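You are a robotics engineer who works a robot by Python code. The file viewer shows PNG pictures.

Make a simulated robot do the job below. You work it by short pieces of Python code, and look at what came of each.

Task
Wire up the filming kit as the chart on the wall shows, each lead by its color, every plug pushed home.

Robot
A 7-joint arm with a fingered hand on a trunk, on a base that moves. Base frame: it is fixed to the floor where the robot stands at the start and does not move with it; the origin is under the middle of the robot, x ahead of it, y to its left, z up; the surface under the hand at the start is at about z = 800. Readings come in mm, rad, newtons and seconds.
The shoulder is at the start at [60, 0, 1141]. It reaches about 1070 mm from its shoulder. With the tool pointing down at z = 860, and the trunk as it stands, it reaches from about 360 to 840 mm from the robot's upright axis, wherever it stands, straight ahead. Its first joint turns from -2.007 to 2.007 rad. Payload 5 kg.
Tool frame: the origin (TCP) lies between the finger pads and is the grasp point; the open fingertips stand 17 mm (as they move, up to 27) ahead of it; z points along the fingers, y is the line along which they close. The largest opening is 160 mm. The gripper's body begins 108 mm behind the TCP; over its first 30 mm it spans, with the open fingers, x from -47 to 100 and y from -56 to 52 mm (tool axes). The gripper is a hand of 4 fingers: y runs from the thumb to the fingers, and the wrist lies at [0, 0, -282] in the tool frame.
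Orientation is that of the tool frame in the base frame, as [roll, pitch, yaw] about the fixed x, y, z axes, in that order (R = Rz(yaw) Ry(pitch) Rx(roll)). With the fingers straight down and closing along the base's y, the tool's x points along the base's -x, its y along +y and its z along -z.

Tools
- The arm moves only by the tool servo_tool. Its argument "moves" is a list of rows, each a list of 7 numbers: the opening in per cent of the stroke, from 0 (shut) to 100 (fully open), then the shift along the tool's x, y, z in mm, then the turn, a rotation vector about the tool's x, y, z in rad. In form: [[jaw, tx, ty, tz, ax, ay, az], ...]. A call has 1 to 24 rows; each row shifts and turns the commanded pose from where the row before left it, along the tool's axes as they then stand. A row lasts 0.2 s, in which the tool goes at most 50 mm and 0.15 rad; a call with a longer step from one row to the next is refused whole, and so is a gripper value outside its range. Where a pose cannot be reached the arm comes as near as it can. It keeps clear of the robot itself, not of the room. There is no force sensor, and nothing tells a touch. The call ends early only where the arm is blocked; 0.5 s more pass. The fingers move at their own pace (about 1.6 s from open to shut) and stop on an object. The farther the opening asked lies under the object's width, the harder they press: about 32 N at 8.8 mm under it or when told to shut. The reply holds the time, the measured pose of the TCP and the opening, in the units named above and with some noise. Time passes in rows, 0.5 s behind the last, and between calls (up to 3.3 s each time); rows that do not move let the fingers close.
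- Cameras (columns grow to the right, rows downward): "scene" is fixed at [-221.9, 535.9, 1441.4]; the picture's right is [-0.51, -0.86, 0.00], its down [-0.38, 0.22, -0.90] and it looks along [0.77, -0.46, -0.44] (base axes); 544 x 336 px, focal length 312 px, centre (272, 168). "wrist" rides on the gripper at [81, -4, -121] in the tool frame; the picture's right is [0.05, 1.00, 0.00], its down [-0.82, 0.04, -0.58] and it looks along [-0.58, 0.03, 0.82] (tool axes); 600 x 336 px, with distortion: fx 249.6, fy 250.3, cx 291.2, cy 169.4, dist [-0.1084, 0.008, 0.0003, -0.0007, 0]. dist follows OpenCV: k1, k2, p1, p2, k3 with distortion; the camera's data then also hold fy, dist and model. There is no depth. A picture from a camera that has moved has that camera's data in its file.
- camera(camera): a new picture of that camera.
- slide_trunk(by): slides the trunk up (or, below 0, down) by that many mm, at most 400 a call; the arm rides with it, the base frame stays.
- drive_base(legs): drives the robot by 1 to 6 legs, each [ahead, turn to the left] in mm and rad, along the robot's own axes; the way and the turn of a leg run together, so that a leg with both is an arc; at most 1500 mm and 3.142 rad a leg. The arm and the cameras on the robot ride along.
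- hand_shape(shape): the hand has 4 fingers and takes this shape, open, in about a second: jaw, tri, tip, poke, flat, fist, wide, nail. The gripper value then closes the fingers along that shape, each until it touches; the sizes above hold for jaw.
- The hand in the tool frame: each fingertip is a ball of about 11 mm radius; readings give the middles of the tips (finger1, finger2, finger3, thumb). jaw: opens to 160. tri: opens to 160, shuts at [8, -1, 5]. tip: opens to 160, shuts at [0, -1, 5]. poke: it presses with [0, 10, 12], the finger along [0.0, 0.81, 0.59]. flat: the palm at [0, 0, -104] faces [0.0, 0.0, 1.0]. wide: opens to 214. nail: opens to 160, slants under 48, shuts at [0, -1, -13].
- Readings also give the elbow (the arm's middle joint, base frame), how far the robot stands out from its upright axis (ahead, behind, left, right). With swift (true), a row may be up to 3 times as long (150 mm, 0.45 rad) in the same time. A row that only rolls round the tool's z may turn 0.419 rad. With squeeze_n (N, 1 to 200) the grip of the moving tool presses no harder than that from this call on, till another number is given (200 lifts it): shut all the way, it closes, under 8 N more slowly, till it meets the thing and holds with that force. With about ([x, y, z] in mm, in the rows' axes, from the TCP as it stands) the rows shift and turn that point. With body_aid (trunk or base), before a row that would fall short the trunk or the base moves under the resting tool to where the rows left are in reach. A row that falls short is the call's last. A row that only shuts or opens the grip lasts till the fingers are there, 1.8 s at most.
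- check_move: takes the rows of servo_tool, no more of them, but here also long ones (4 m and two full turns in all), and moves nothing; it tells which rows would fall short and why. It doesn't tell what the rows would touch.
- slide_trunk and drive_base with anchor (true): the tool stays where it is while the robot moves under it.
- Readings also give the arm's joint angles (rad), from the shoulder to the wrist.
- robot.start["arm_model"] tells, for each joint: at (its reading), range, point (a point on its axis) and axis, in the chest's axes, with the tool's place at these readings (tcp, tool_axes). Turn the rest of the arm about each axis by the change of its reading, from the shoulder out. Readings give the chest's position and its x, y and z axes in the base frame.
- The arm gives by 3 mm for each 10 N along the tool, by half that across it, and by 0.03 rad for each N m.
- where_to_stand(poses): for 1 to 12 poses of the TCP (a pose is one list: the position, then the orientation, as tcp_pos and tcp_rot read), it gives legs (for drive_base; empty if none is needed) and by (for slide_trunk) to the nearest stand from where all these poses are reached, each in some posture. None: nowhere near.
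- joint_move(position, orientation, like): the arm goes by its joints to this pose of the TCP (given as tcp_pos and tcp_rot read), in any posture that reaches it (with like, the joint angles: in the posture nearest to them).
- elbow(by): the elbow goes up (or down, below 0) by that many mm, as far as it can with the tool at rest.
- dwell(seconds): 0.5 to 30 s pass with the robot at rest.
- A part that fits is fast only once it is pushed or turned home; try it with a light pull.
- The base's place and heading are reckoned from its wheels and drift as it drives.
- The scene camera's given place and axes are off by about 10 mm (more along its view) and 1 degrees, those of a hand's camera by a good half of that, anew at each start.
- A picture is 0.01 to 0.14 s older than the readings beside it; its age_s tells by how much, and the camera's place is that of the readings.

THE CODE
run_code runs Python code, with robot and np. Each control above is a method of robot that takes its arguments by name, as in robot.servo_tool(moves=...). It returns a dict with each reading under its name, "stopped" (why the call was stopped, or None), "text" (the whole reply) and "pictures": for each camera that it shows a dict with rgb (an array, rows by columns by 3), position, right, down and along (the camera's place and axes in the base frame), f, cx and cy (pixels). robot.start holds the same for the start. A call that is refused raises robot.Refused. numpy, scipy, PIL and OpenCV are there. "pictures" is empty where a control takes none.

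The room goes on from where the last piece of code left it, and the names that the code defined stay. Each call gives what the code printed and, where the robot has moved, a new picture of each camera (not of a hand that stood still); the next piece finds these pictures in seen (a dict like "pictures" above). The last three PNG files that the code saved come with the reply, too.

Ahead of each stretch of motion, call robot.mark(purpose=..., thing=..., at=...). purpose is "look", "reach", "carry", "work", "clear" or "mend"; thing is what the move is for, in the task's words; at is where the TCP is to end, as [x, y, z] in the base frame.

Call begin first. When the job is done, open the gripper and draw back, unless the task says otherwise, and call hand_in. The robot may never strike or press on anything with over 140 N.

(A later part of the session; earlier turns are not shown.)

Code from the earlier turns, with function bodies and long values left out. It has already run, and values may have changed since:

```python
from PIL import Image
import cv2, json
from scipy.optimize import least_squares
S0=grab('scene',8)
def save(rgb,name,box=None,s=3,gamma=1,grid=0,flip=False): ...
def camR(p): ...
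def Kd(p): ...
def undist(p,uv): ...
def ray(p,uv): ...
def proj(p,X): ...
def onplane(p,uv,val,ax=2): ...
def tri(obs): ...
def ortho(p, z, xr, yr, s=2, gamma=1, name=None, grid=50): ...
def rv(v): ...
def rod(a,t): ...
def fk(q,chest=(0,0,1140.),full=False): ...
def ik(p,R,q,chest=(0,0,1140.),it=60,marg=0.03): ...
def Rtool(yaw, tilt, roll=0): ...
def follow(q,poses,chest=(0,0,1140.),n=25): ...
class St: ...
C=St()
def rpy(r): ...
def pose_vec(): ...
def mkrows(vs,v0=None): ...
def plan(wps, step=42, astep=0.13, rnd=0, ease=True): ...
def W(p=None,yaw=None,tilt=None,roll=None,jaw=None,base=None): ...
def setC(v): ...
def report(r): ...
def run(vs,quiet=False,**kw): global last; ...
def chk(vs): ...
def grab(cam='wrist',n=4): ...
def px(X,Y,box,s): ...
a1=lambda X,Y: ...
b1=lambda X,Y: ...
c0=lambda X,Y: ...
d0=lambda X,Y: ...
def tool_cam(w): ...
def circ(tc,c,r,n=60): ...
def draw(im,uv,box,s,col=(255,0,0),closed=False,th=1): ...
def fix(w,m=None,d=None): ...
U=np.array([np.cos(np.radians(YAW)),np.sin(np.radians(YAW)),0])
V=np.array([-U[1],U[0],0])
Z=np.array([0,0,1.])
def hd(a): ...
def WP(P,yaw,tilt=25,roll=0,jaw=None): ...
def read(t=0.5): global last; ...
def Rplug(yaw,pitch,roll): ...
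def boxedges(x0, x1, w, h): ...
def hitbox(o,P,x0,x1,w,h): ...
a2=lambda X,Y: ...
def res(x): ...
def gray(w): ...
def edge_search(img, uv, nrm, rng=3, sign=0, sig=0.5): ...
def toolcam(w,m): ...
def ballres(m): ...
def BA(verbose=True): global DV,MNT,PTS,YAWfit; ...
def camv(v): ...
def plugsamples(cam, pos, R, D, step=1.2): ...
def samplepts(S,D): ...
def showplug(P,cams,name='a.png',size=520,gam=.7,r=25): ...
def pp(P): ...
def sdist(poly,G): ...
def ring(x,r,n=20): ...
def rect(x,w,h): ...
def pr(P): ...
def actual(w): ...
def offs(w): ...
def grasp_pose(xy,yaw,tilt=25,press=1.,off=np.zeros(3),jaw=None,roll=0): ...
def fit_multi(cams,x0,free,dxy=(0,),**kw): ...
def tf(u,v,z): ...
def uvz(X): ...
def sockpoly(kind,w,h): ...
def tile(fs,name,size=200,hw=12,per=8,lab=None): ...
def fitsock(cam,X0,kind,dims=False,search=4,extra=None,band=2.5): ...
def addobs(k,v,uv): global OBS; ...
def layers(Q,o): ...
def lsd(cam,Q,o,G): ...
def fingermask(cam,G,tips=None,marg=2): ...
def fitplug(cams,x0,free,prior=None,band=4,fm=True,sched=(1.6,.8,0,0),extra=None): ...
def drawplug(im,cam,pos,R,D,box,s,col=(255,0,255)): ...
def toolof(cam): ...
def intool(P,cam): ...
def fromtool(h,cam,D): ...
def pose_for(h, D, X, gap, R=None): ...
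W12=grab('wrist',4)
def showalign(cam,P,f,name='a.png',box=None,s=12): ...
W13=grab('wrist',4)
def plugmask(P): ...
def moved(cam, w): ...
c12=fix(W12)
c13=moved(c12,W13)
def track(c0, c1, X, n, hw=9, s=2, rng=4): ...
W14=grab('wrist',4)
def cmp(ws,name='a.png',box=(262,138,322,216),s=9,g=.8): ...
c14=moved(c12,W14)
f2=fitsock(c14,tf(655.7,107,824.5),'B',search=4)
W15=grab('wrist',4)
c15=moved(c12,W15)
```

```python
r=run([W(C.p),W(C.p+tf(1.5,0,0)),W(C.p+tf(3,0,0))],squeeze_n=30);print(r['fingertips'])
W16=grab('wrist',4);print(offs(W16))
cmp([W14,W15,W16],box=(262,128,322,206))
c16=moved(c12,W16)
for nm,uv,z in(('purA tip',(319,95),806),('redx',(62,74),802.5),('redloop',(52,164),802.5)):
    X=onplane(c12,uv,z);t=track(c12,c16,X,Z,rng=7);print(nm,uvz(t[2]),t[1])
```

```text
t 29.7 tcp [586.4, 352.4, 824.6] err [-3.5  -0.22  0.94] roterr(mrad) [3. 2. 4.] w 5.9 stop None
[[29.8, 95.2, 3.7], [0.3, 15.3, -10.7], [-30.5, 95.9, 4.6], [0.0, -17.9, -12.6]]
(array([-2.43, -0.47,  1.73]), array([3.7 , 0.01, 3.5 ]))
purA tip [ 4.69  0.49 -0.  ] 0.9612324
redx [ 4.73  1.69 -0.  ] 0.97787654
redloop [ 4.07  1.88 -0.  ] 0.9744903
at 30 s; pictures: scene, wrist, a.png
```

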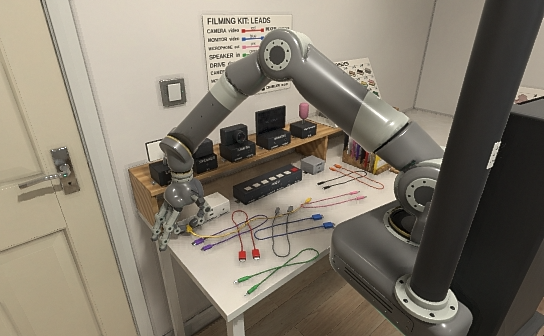

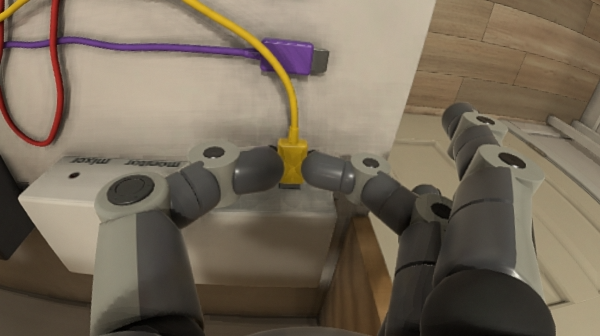

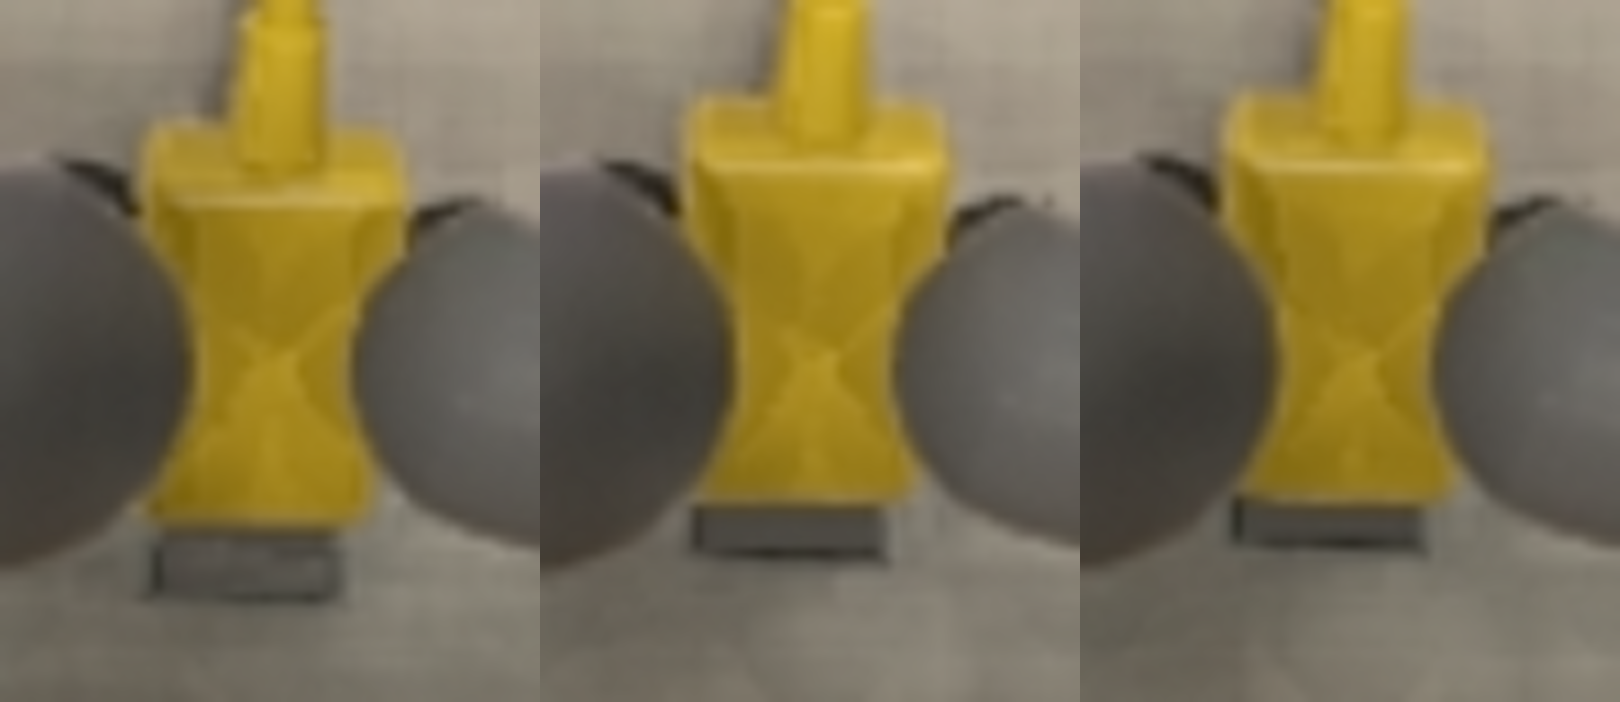

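```python
W16b=grab('wrist',8)
ims=[save(w['rgb'],None,(270,170,310,214),10,1) for w in(W12,W13,W15,W16b)]
ims=[np.clip((i.astype(float)-25)*1.9,0,255).astype(np.uint8) for i in ims]
Image.fromarray(np.hstack(ims)).save('a.png')
def rowedge(w,xs,y,rng=2.5,sign=0,ch=None):
    img=gray(w) if ch is None else w['rgb']@np.array(ch,np.float32);uv=np.c_[xs,np.full(len(xs),y)].astype(float);o,s=edge_search(img,uv,np.tile([0,1.],(len(xs),1)),rng,sign)
    k=np.polyfit(np.array(xs)-290,y+o,1);return round(float(np.degrees(k[0])),2),round(float(k[1]),2),round(float(s.mean()),1)
xs=np.arange(282,297)
print('slot W12',rowedge(W12,xs,211.5,sign=1),rowedge(W12,xs,205.5,sign=-1))
for nm,w,yb,yt,yr in(('W12',W12,186.5,194.5,150),('W13',W13,186.5,197,150),('W14',W14,186,194.5,150),('W15',W15,183.5,190,146),('W16',W16b,183,189,146)):
    print(nm,'front',rowedge(w,xs,yb,sign=-1),'slot',rowedge(w,xs,yt,1.5,sign=1),'rear',rowedge(w,np.arange(283,303),yr+.5,1.5,sign=-1))
save(W12['rgb'],'b.png',(245,0,335,115),8,.8);
```

```text
slot W12 (0.73, 211.66, 25.2) (1.02, 205.55, 33.1)
W12 front (2.85, 186.22, 19.1) slot (-1.94, 195.24, 8.7) rear (1.11, 150.73, 16.1)
W13 front (4.62, 186.33, 20.1) slot (3.77, 197.22, 17.4) rear (1.14, 150.73, 16.0)
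W14 front (0.96, 185.81, 20.5) slot (1.26, 194.71, 15.3) rear (0.13, 150.62, 19.4)
W15 front (-0.04, 183.47, 25.5) slot (1.91, 189.96, 23.6) rear (0.72, 146.89, 16.1)
W16 front (0.67, 183.45, 24.1) slot (1.4, 188.69, 23.6) rear (0.69, 146.81, 17.8)
at 30 s; pictures: a.png, b.png
```

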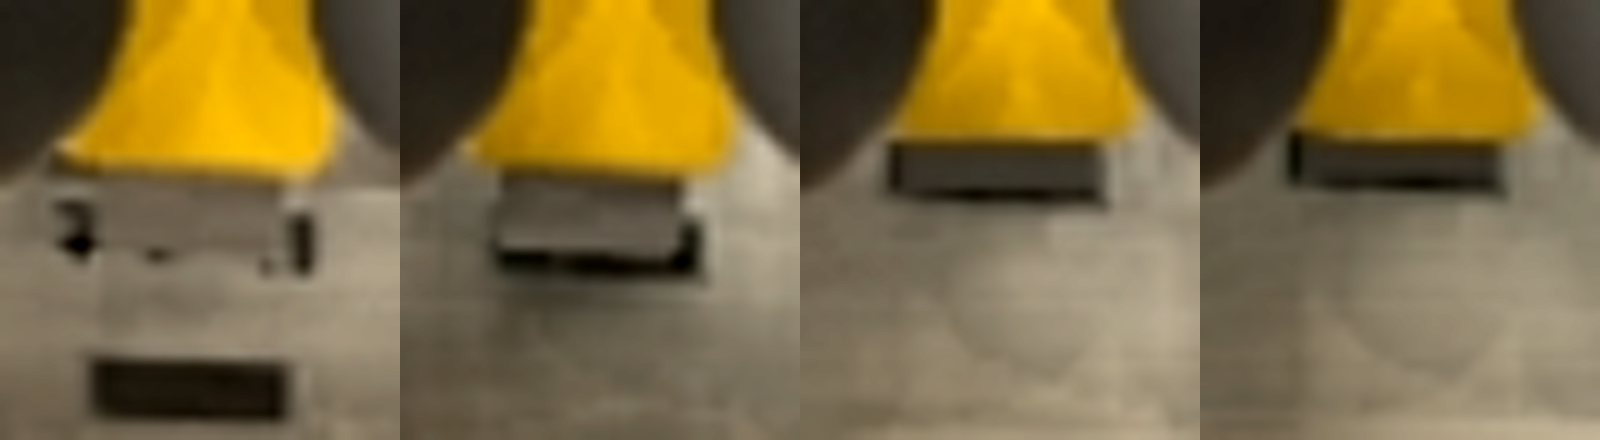

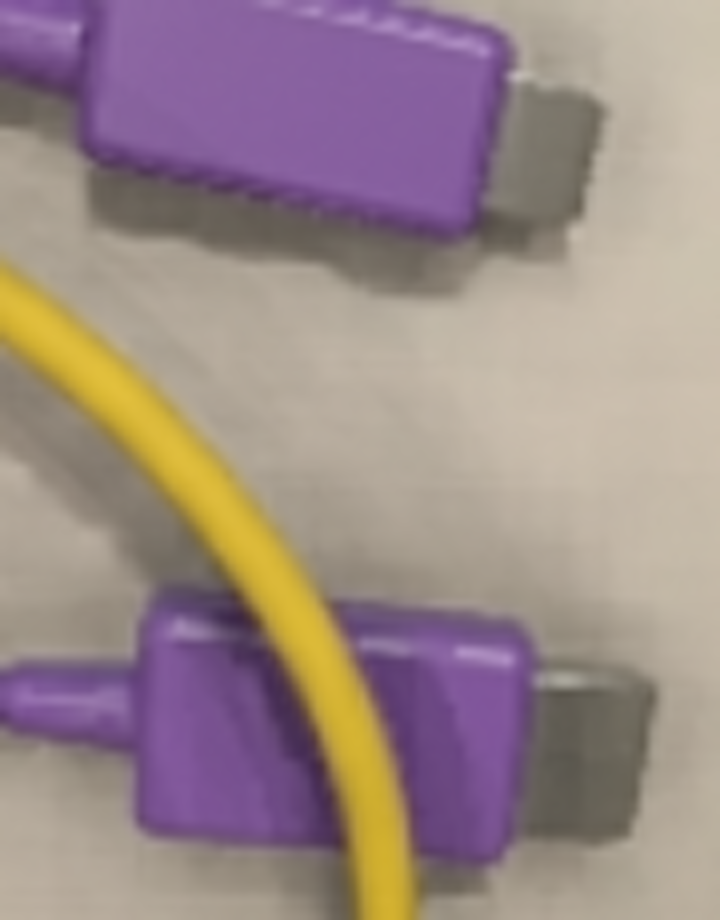

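```python
robot.mark(purpose='mend',thing='yellow lead, wide plug into CHARGER light',at=list((C.p-U*5).round()))
r=run([W(C.p+tf(-2.5,0,0)),W(C.p+tf(-5,0,0))])
W17=grab('wrist',8);print(offs(W17))
def trk(w):
    c=moved(c12,w);print('cmd',uvz(w['cmd'][:3]-c12['cmd'][:3]),[uvz(track(c12,c,onplane(c12,uv,z),Z,rng=7)[2])[:2] for uv,z in(((319,95),806),((62,74),802.5),((52,164),802.5))])
trk(W17)
def hic(ws,box=(270,140,310,204),s=10,name='a.png',lo=20,k=1.7):
    Image.fromarray(np.hstack([np.clip((save(w['rgb'],None,box,s,1).astype(float)-lo)*k,0,255).astype(np.uint8) for w in ws])).save(name)
hic([W14,W15,W16b,W17])
w=W17;print('front',rowedge(w,xs,183.5,sign=-1),'slot',rowedge(w,xs,191,3,sign=1),'rear',rowedge(w,np.arange(283,303),147,1.5,sign=-1))
```

```text
t 30.3 tcp [586.4, 352.2, 824.8] err [1.43 0.41 1.14] roterr(mrad) [ 5. -5.  3.] w 5.5 stop None
(array([-0.05, -0.16,  0.9 ]), array([ 4.86, -3.08,  5.46]))
cmd [17.8   1.55  1.15] [array([-0.3 ,  0.66]), array([-0.44,  1.83]), array([-1.08,  2.03])]
front (5.76, 183.14, 22.8) slot (1.36, 188.59, 22.5) rear (0.51, 146.78, 18.4)
at 30 s; pictures: scene, wrist, a.png
```

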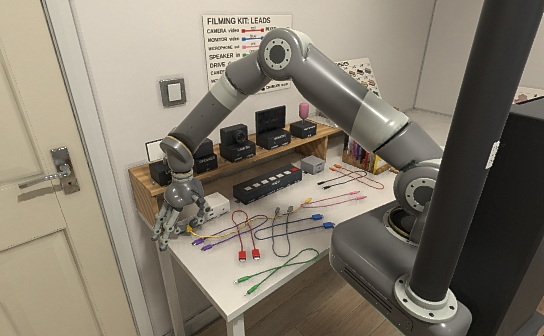

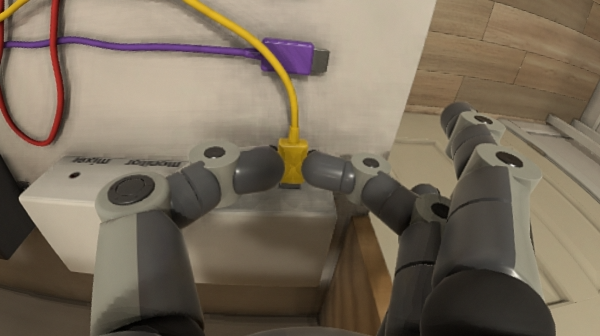

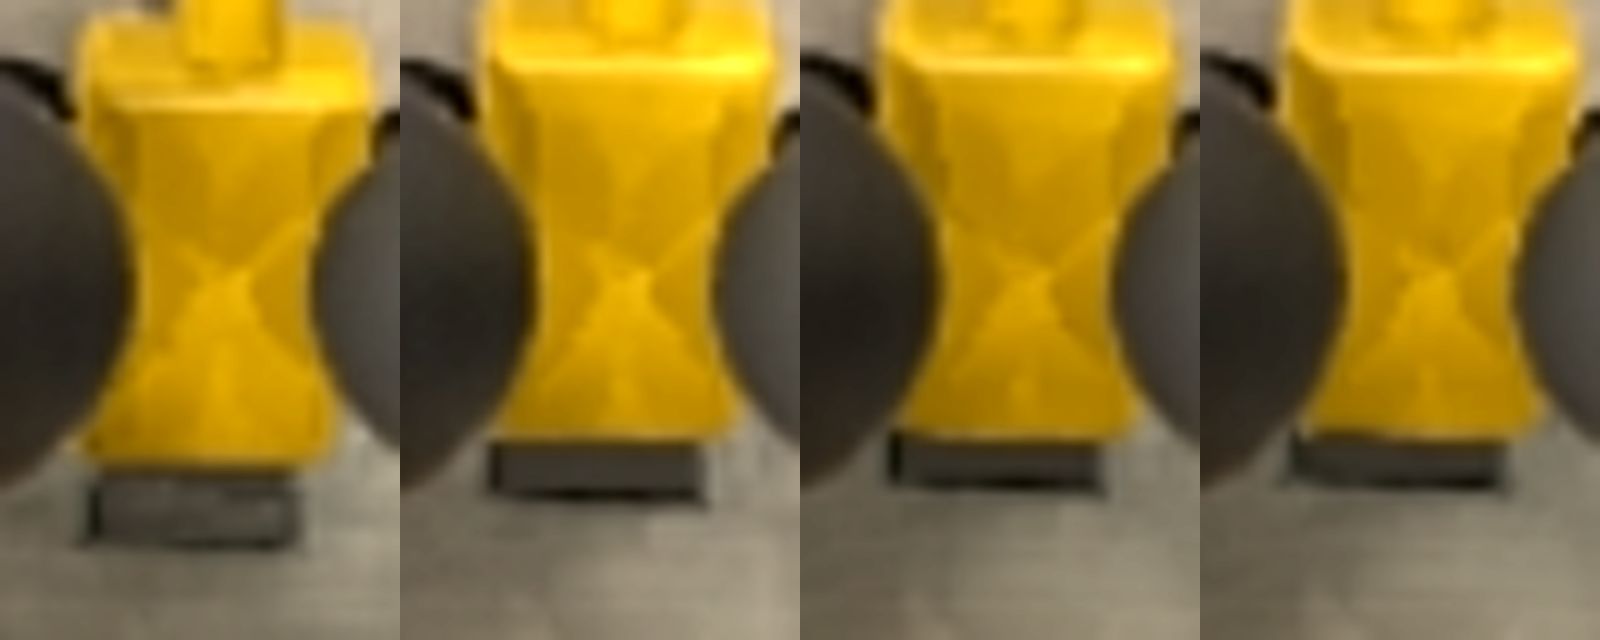

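```python
def about(v,ptool,dy=0,dt=0,dr=0,d=(0,0,0)):
    v=np.array(v,float);c=v[:3]+Rtool(*v[3:6])@ptool;v[3:6]+=[dy,dt,dr];v[:3]=c-Rtool(*v[3:6])@ptool+d;return v
TIP=np.array([-22.,-1.1,-1.])
v0=pose_vec()
r=run([about(v0,TIP,dt=-1.2,d=U*2),about(v0,TIP,dt=-2.5,d=U*3.5),about(v0,TIP,dt=-2.5,d=U*5)])
W18=grab('wrist',6);print(offs(W18));trk(W18)
hic([W17,W18],box=(262,130,322,204),s=10)
```

```text
t 31.2 tcp [586.5, 352.2, 825.8] err [-3.38 -0.39  1.18] roterr(mrad) [-2.  3.  1.] w 5.4 stop None
(array([-3.03, -0.29,  2.28]), array([-0.72,  1.25,  1.92]))
cmd [22.78  1.52  2.11] [array([4.73, 0.63]), array([4.82, 2.58]), array([3.9 , 3.01])]
at 31 s; pictures: scene, wrist, a.png
```

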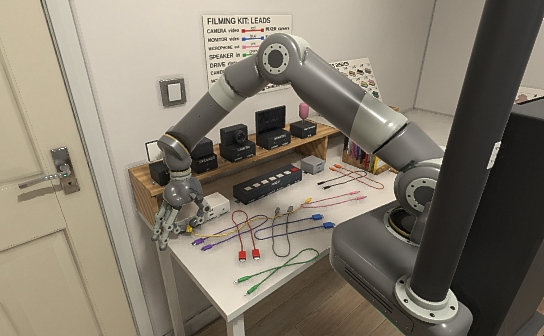

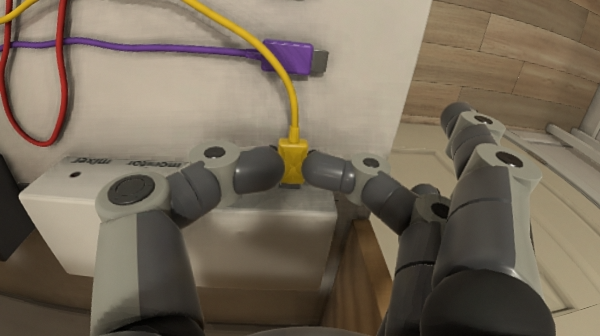

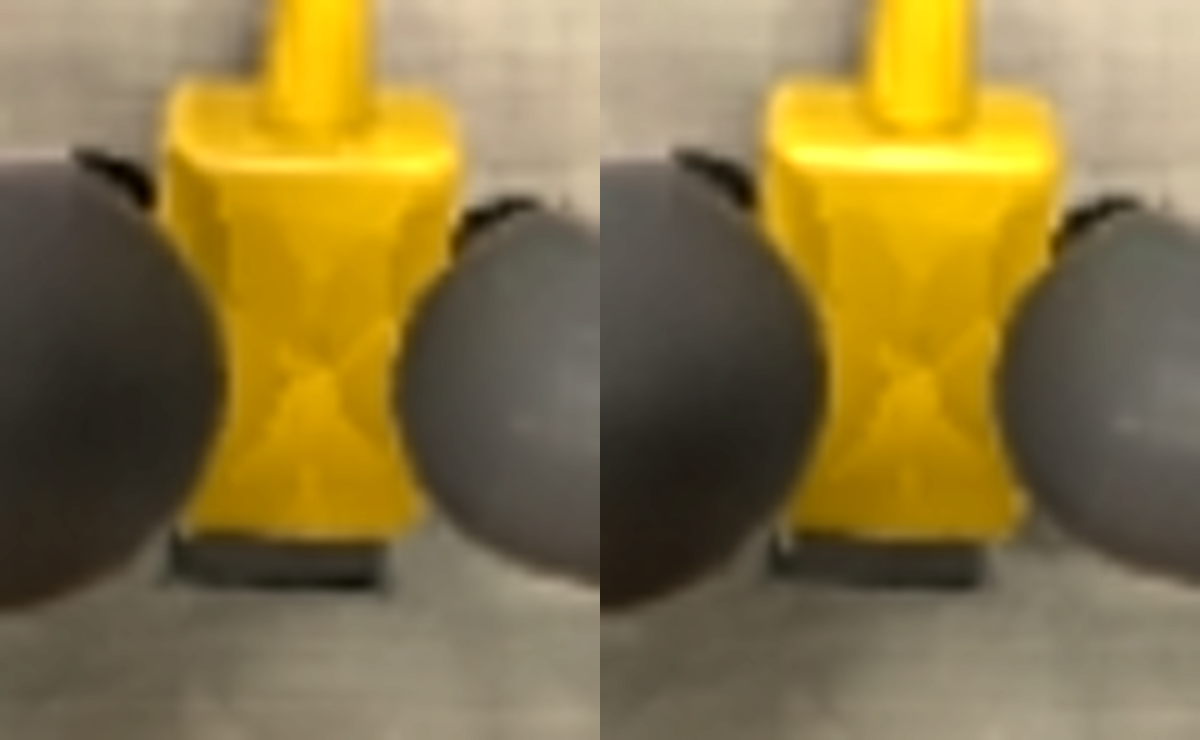

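```python
def depth(w,yf=183.5,ys=188.5):
    return 'front',rowedge(w,xs,yf,sign=-1),'slot',rowedge(w,xs,ys,3,sign=1),'rear',rowedge(w,np.arange(283,303),147,2,sign=-1)
v1=about(v0,TIP,dt=-.5,d=U*4.5)
r=run([about(v1,TIP,dr=1.5),about(v1,TIP,dr=3)]);W19=grab('wrist',4);trk(W19);print(depth(W19))
r=run([about(v1,TIP,dr=0),about(v1,TIP,dr=-3)]);W20=grab('wrist',4);trk(W20);print(depth(W20))
hic([W18,W19,W20],box=(264,130,318,204),s=10)
```

```text
t 31.9 tcp [587.2, 351.6, 824.3] err [-2.2  -0.97  0.38] roterr(mrad) [-1.  3.  2.] w 5.2 stop None
cmd [22.29  1.58  1.4 ] [array([3.97, 0.85]), array([4.04, 3.11]), array([3.13, 3.66])]
('front', (4.12, 182.81, 27.1), 'slot', (3.63, 188.09, 22.0), 'rear', (1.74, 146.39, 25.6))
t 32.6 tcp [587.4, 351.7, 824.3] err [-2.01 -0.79  0.5 ] roterr(mrad) [3. 1. 1.] w 5.1 stop None
cmd [22.29  1.5   1.28] [array([3.59, 0.59]), array([4.18, 1.98]), array([3.61, 2.27])]
('front', (5.44, 182.89, 14.1), 'slot', (5.96, 188.03, 15.2), 'rear', (1.36, 145.95, 17.8))
at 33 s; pictures: scene, wrist, a.png
```

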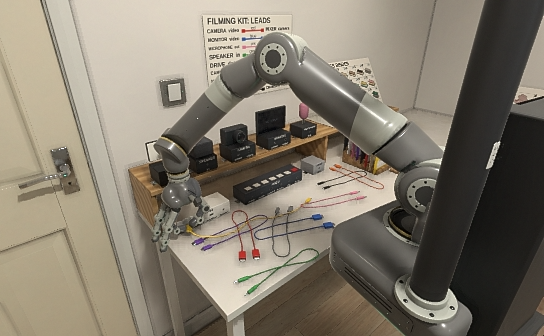

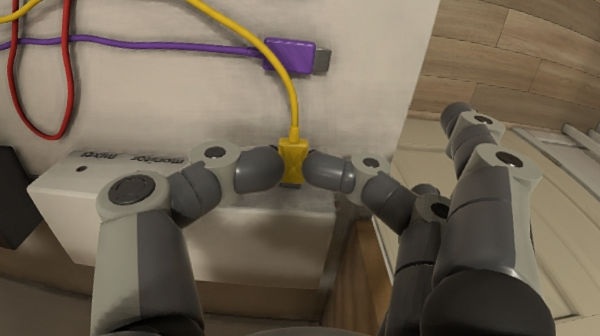

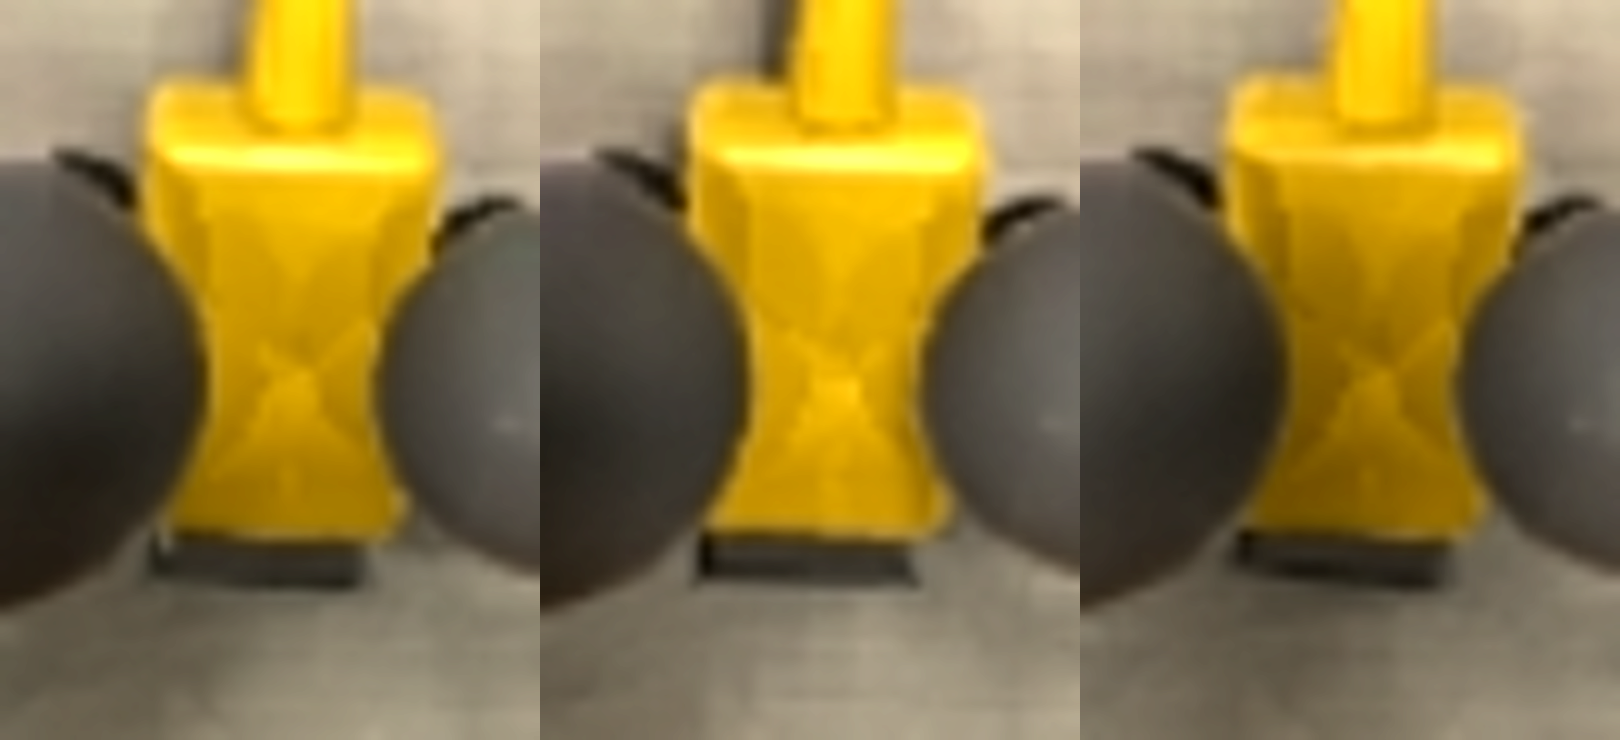

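```python
robot.mark(purpose='work',thing='yellow lead, wide plug into CHARGER light',at=list((v0[:3]+U*8).round()))
r=run([about(v0,TIP,d=U*5.5),about(v0,TIP,d=U*8)],squeeze_n=200);print(r['fingertips'])
W21=grab('wrist',4);trk(W21) if 0 else None
c=moved(c12,W21);print([uvz(track(c12,c,onplane(c12,uv,z),Z,rng=10)[2])[:2] for uv,z in(((319,95),806),((62,74),802.5),((52,164),802.5))])
hic([W17,W20,W21],box=(264,130,318,204),s=10)
```

```text
t 33.3 tcp [590.1, 353.1, 824.8] err [-2.76 -0.01  1.14] roterr(mrad) [-3.  3.  2.] w 4.7 stop None
[[29.7, 95.1, 5.4], [0.3, 15.3, -10.7], [-30.1, 95.3, 5.2], [-0.9, -17.1, -12.7]]
[array([4.5 , 0.55]), array([4.47, 3.06]), array([3.42, 3.66])]
at 33 s; pictures: scene, wrist, a.png
```

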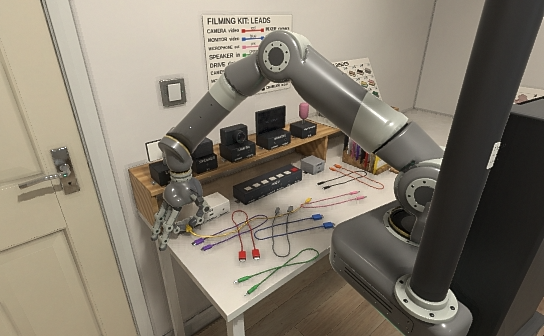

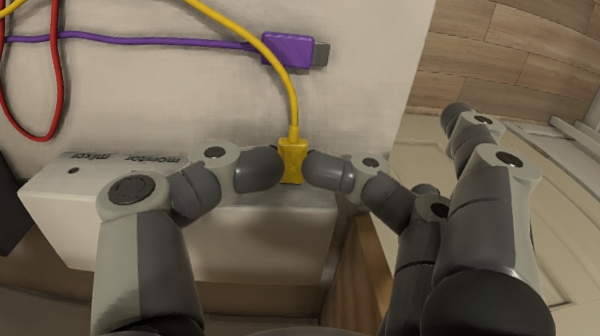

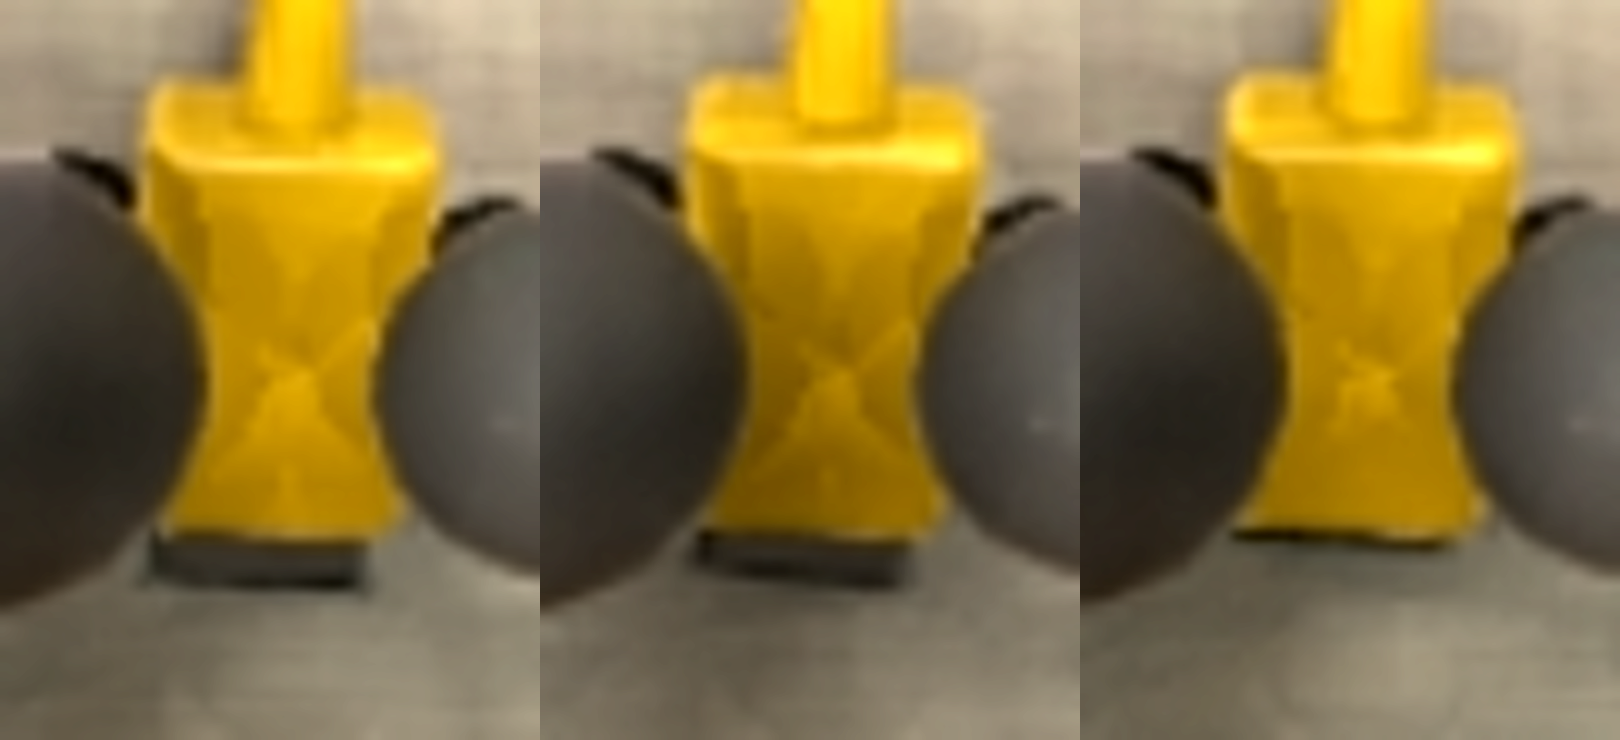

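```python
r=run([W(C.p+tf(1.7,0,.4)),W(C.p+tf(3.4,0,.8))]);print(r['fingertips'])
W22=grab('wrist',4)
def trk(w,rng=10):
    c=moved(c12,w);print('cmd',uvz(w['cmd'][:3]-c12['cmd'][:3]),[uvz(track(c12,c,onplane(c12,uv,z),Z,rng=rng)[2])[:2] for uv,z in(((319,95),806),((62,74),802.5),((52,164),802.5))])
trk(W22)
hic([W21,W22],box=(264,130,318,204),s=10)
```

```text
t 33.9 tcp [590.4, 353.2, 824.2] err [-5.81 -0.48 -0.26] roterr(mrad) [-4.  8.  1.] w 4.7 stop None
[[29.7, 95.1, 5.4], [0.3, 15.3, -10.7], [-30.1, 95.3, 5.2], [-0.9, -17.1, -12.7]]
cmd [29.2   1.55  1.95] [array([6.73, 0.71]), array([6.91, 2.54]), array([5.94, 2.84])]
at 34 s; pictures: scene, wrist, a.png
```

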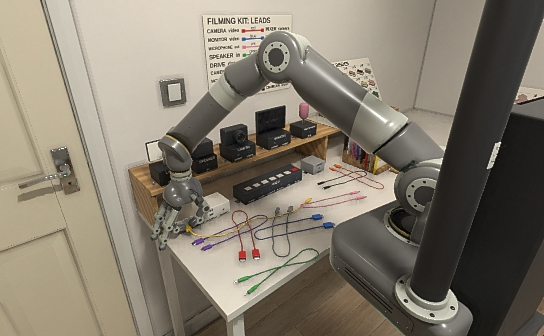

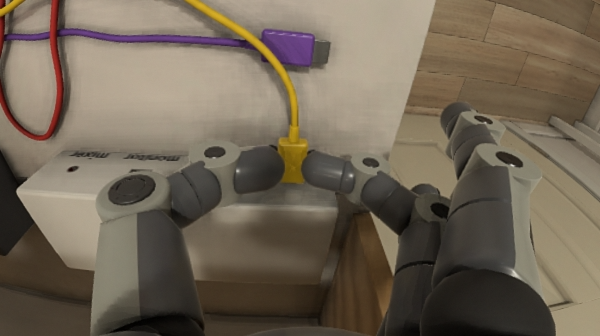

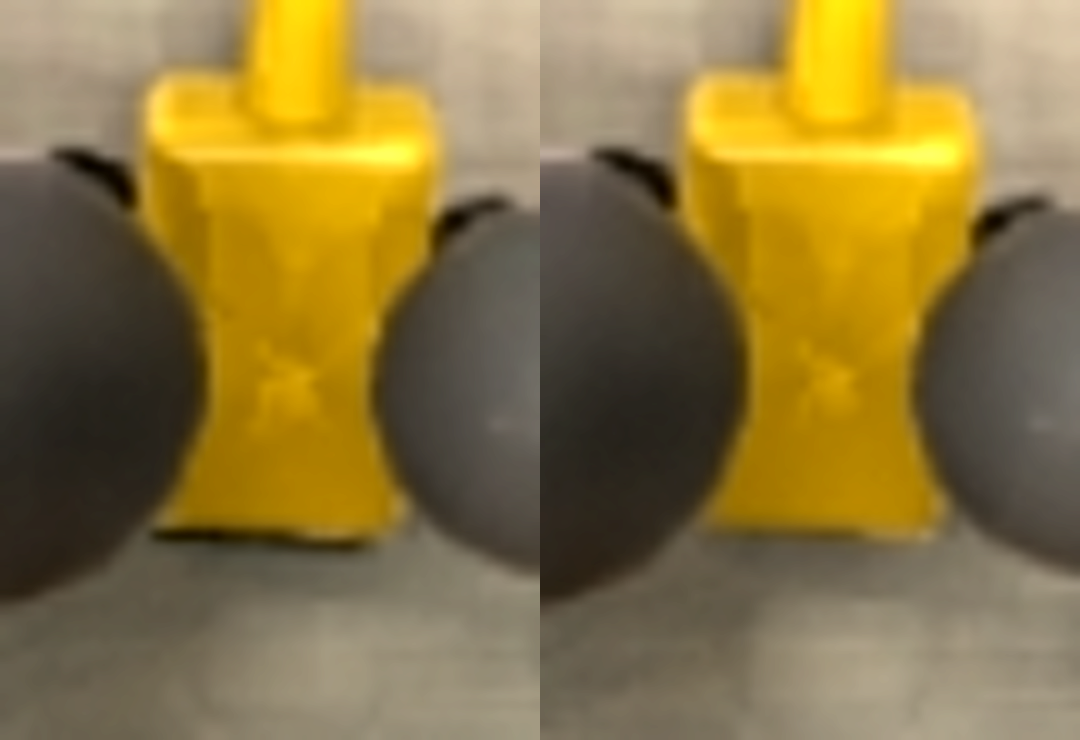

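```python
r=run([W(C.p+tf(1.5,0,0))]);W23=grab('wrist',4);trk(W23,12)
r=run([W(C.p+tf(-5,0,0)),W(C.p+tf(-9.5,0,0))]);W24=grab('wrist',4);trk(W24)
hic([W22,W23,W24],box=(264,130,318,204),s=10)
```

```text
t 34.3 tcp [590.5, 353.2, 824.1] err [-7.19 -0.72 -0.36] roterr(mrad) [-4. 10.  1.] w 4.8 stop None
cmd [30.7   1.55  1.95] [array([8.25, 0.66]), array([8.49, 2.58]), array([7.55, 2.97])]
t 35.0 tcp [590.4, 353.1, 824.2] err [ 2.08  0.74 -0.26] roterr(mrad) [-1.  0.  4.] w 4.7 stop None
cmd [21.2   1.55  1.95] [array([-1.3 ,  0.93]), array([-1.17,  2.11]), array([-2.08,  2.62])]
at 35 s; pictures: scene, wrist, a.png
```

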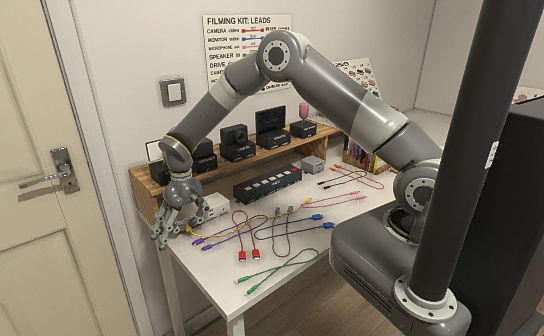

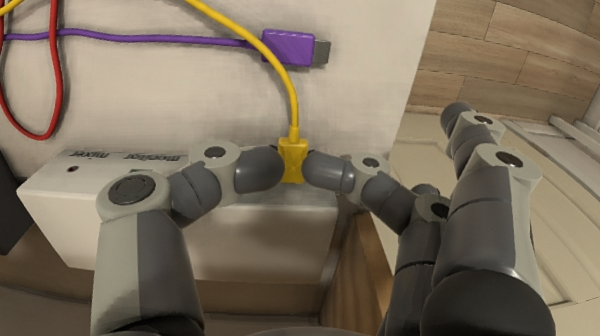

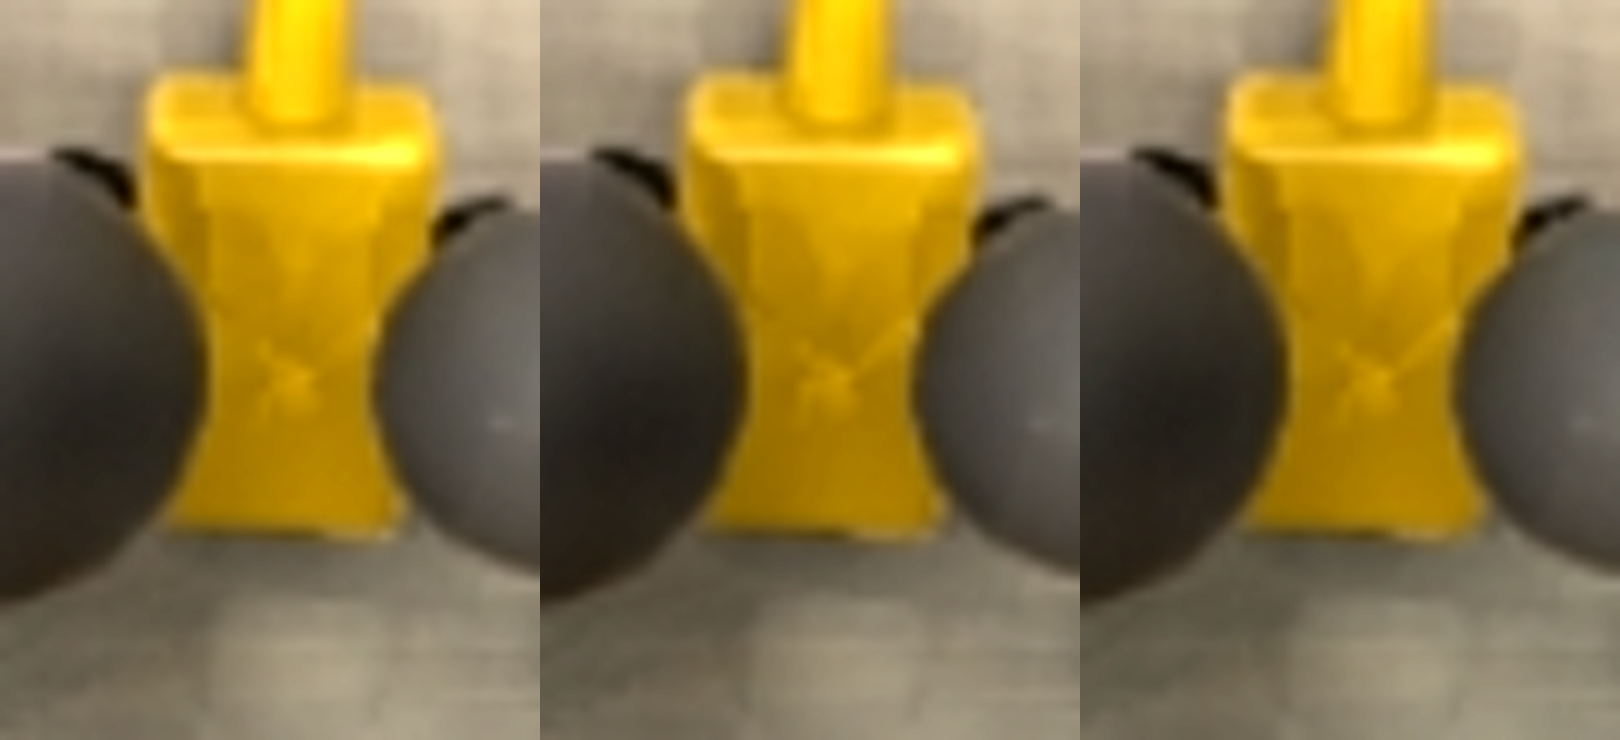

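```python
robot.mark(purpose='clear',thing='yellow lead, wide plug',at=list((C.p-U*45+Z*75).round()))
r=run([W(C.p+U*1.3,jaw=17)],quiet=True);r=run([W()],quiet=True);print(r['gripper_width'],r['fingertips'])
vs=plan([W(C.p+Z*25-U*3),W(C.p+Z*75-U*45-V*25,tilt=12)],rnd=15,step=30)
r=run(vs);print(r['fingertips'])
W25=grab('wrist',4);S2=grab('scene',6)
save(S2['rgb'],'a.png',(160,160,400,305),6.5,.9);save(W25['rgb'],'b.png',None,2.5,.8,flip=True);
```

```text
28.0 [[29.6, 124.1, -13.6], [0.2, 23.8, -12.2], [-30.2, 122.0, -12.7], [0.4, -27.7, -13.1]]
t 38.2 tcp [547.8, 319.9, 899.4] err [-1.55 -0.59 -0.06] roterr(mrad) [ 2. -3. -1.] w 27.5 stop None
[[29.9, 124.2, -14.8], [0.2, 23.8, -12.2], [-29.5, 124.9, -14.2], [0.2, -26.0, -15.1]]
at 38 s; pictures: scene, wrist, a.png, b.png
```

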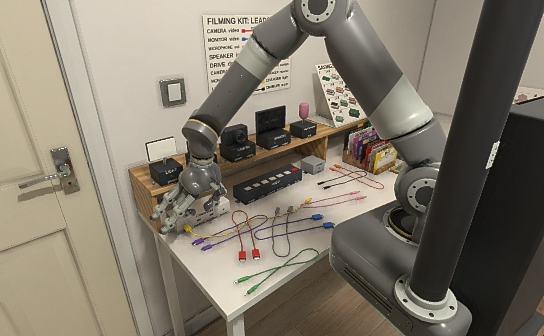

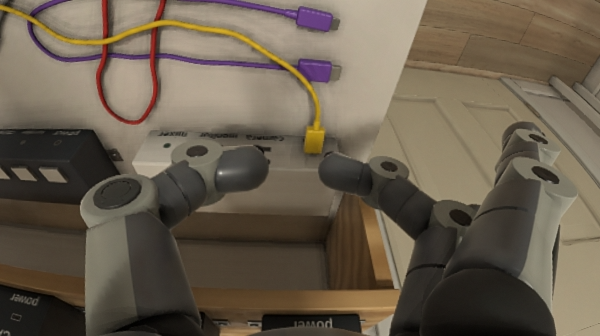

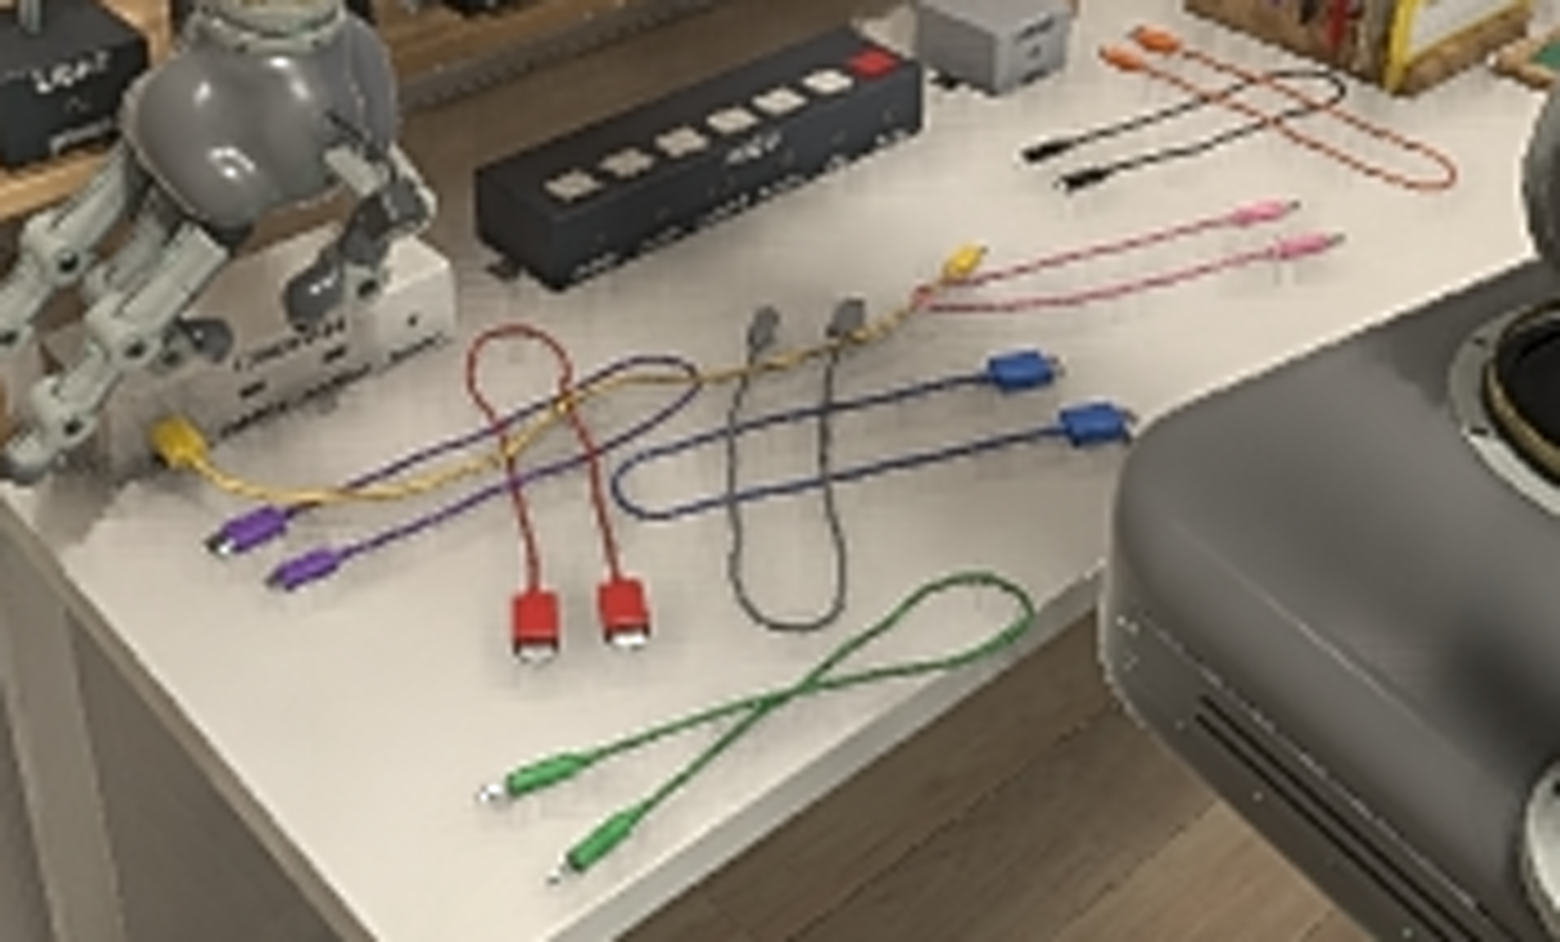

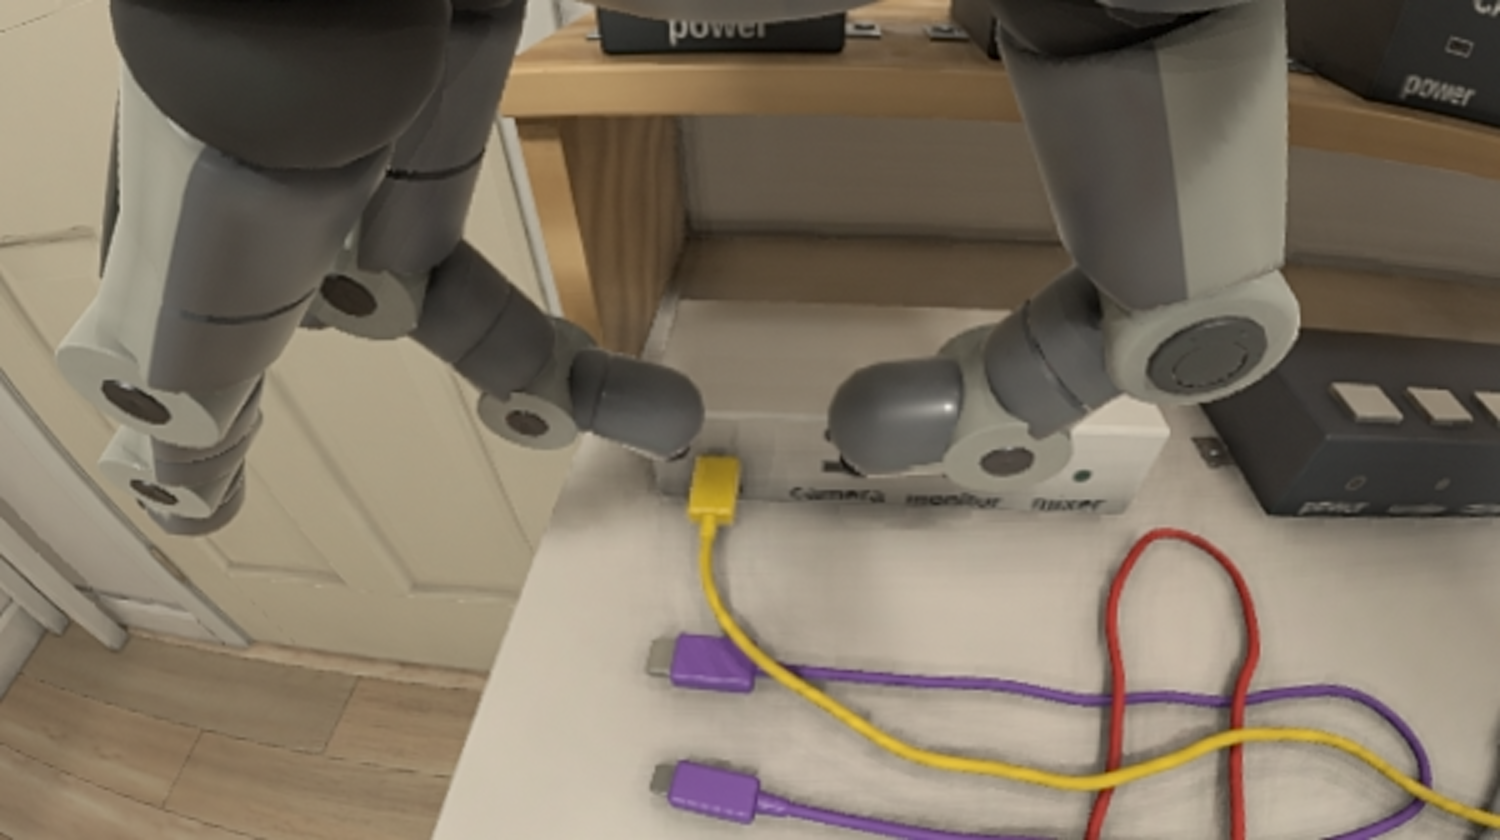

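```python
sc_={'mixFLb':(245.3,203.8),'mixFRb':(301.2,179),'camFLb':(232.3,161.8),'camFRb':(255,153.3),'camFLt':(231,149.5),'monFLb':(268.5,149),'b2':(256.2,184.4),'b3':(264.2,181),'drive':(318.7,167.5),'campow':(238,154.7),'monpow':(274.2,142.2),'mixmic':(288.3,181)}
Xs=[PTS[k] for k in sc_];us=list(sc_.values())
Xs+=[tf(655.7,107,824.5),tf(655.7,249.4,824.5),tf(655.7,201.9,824.5),tf(655.7,154.4,824.5)];us+=[(223,208.8),(184.7,225.3),(198.3,219.5),(211,214)]
c0w=camv('W0')
for a,b,z in(((322.8,217.7),(273,46.5),807),((327.3,224.7),(281,23),807),((290.7,209),(303.5,104.5),805),((308,191),(238,130),805),((242.4,255.7),(435.3,41.5),807),((255.8,253.6),(452,53.5),807)):
    Xs.append(onplane(c0w,b,z));us.append(a)
Xs[-2],Xs[-1]=Xs[-1],Xs[-2]
Xs=np.array(Xs);us=np.array(us)
def scam(w,x):
    o=dict(w);R=rv(x[:3])@camR(w);o['position']=w['position']+x[3:6];o['right'],o['down'],o['along']=R.T;return o
s=least_squares(lambda x:np.r_[(proj(scam(S0,x),Xs)-us).ravel()/.4,x[:3]/.02,x[3:]/15],np.zeros(6),loss='soft_l1');SX=s.x;print(np.degrees(SX[:3]),SX[3:],np.round(proj(scam(S0,SX),Xs)-us,1).tolist())
def top(cam,ur=(330,720),vr=(-520,330),z=804,s=1.8,name='a.png',grid=50,g=.9):
    us_=np.arange(ur[1],ur[0],-1/s);vs_=np.arange(vr[1],vr[0],-1/s);Pw=us_[:,None,None]*U+vs_[None,:,None]*V+Z*z
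    uv=proj(cam,Pw).astype(np.float32);c=(Pw-cam['position'])@camR(cam);bad=(c[...,2]<10)|(np.hypot(c[...,0],c[...,1])>1.9*c[...,2]);uv[bad]=-10
    im=cv2.remap(np.asarray(cam['rgb'],np.float32),uv[...,0],uv[...,1],cv2.INTER_CUBIC);im=(255*(np.clip(im,0,255)/255)**g).astype(np.uint8).copy()
    for u in np.arange(np.ceil(ur[0]/grid)*grid,ur[1],grid):
        r_=int(round((ur[1]-u)*s));cv2.putText(im,'%d'%u,(2,r_+4),0,.4,(0,200,255),1)
        for v in np.arange(np.ceil(vr[0]/grid)*grid,vr[1],grid): cv2.circle(im,(int(round((vr[1]-v)*s)),r_),1,(0,200,255),-1)
    for v in np.arange(np.ceil(vr[0]/grid)*grid,vr[1],grid): cv2.putText(im,'%d'%v,(int(round((vr[1]-v)*s))-12,12),0,.4,(0,200,255),1)
    if name: Image.fromarray(im).save(name)
    return im
top(scam(S2,SX),(290,700));
```

```text
[ 0.01  1.4  -1.06] [ 1.97 10.21  3.18] [[0.1, 0.2], [-0.0, 0.0], [-0.5, 0.3], [0.8, 0.7], [0.3, 0.3], [-0.4, 0.8], [-0.1, -0.2], [0.1, -0.2], [-0.3, -0.4], [-0.1, -0.7], [0.2, -0.1], [0.2, -0.9], [-0.5, 0.1], [0.1, 0.0], [-0.2, 0.0], [-0.3, 0.1], [-0.1, 0.1], [0.0, 0.1], [0.3, -0.1], [0.8, 0.4], [-0.4, -0.6], [0.4, -0.1]]
at 38 s; pictures: a.png
```

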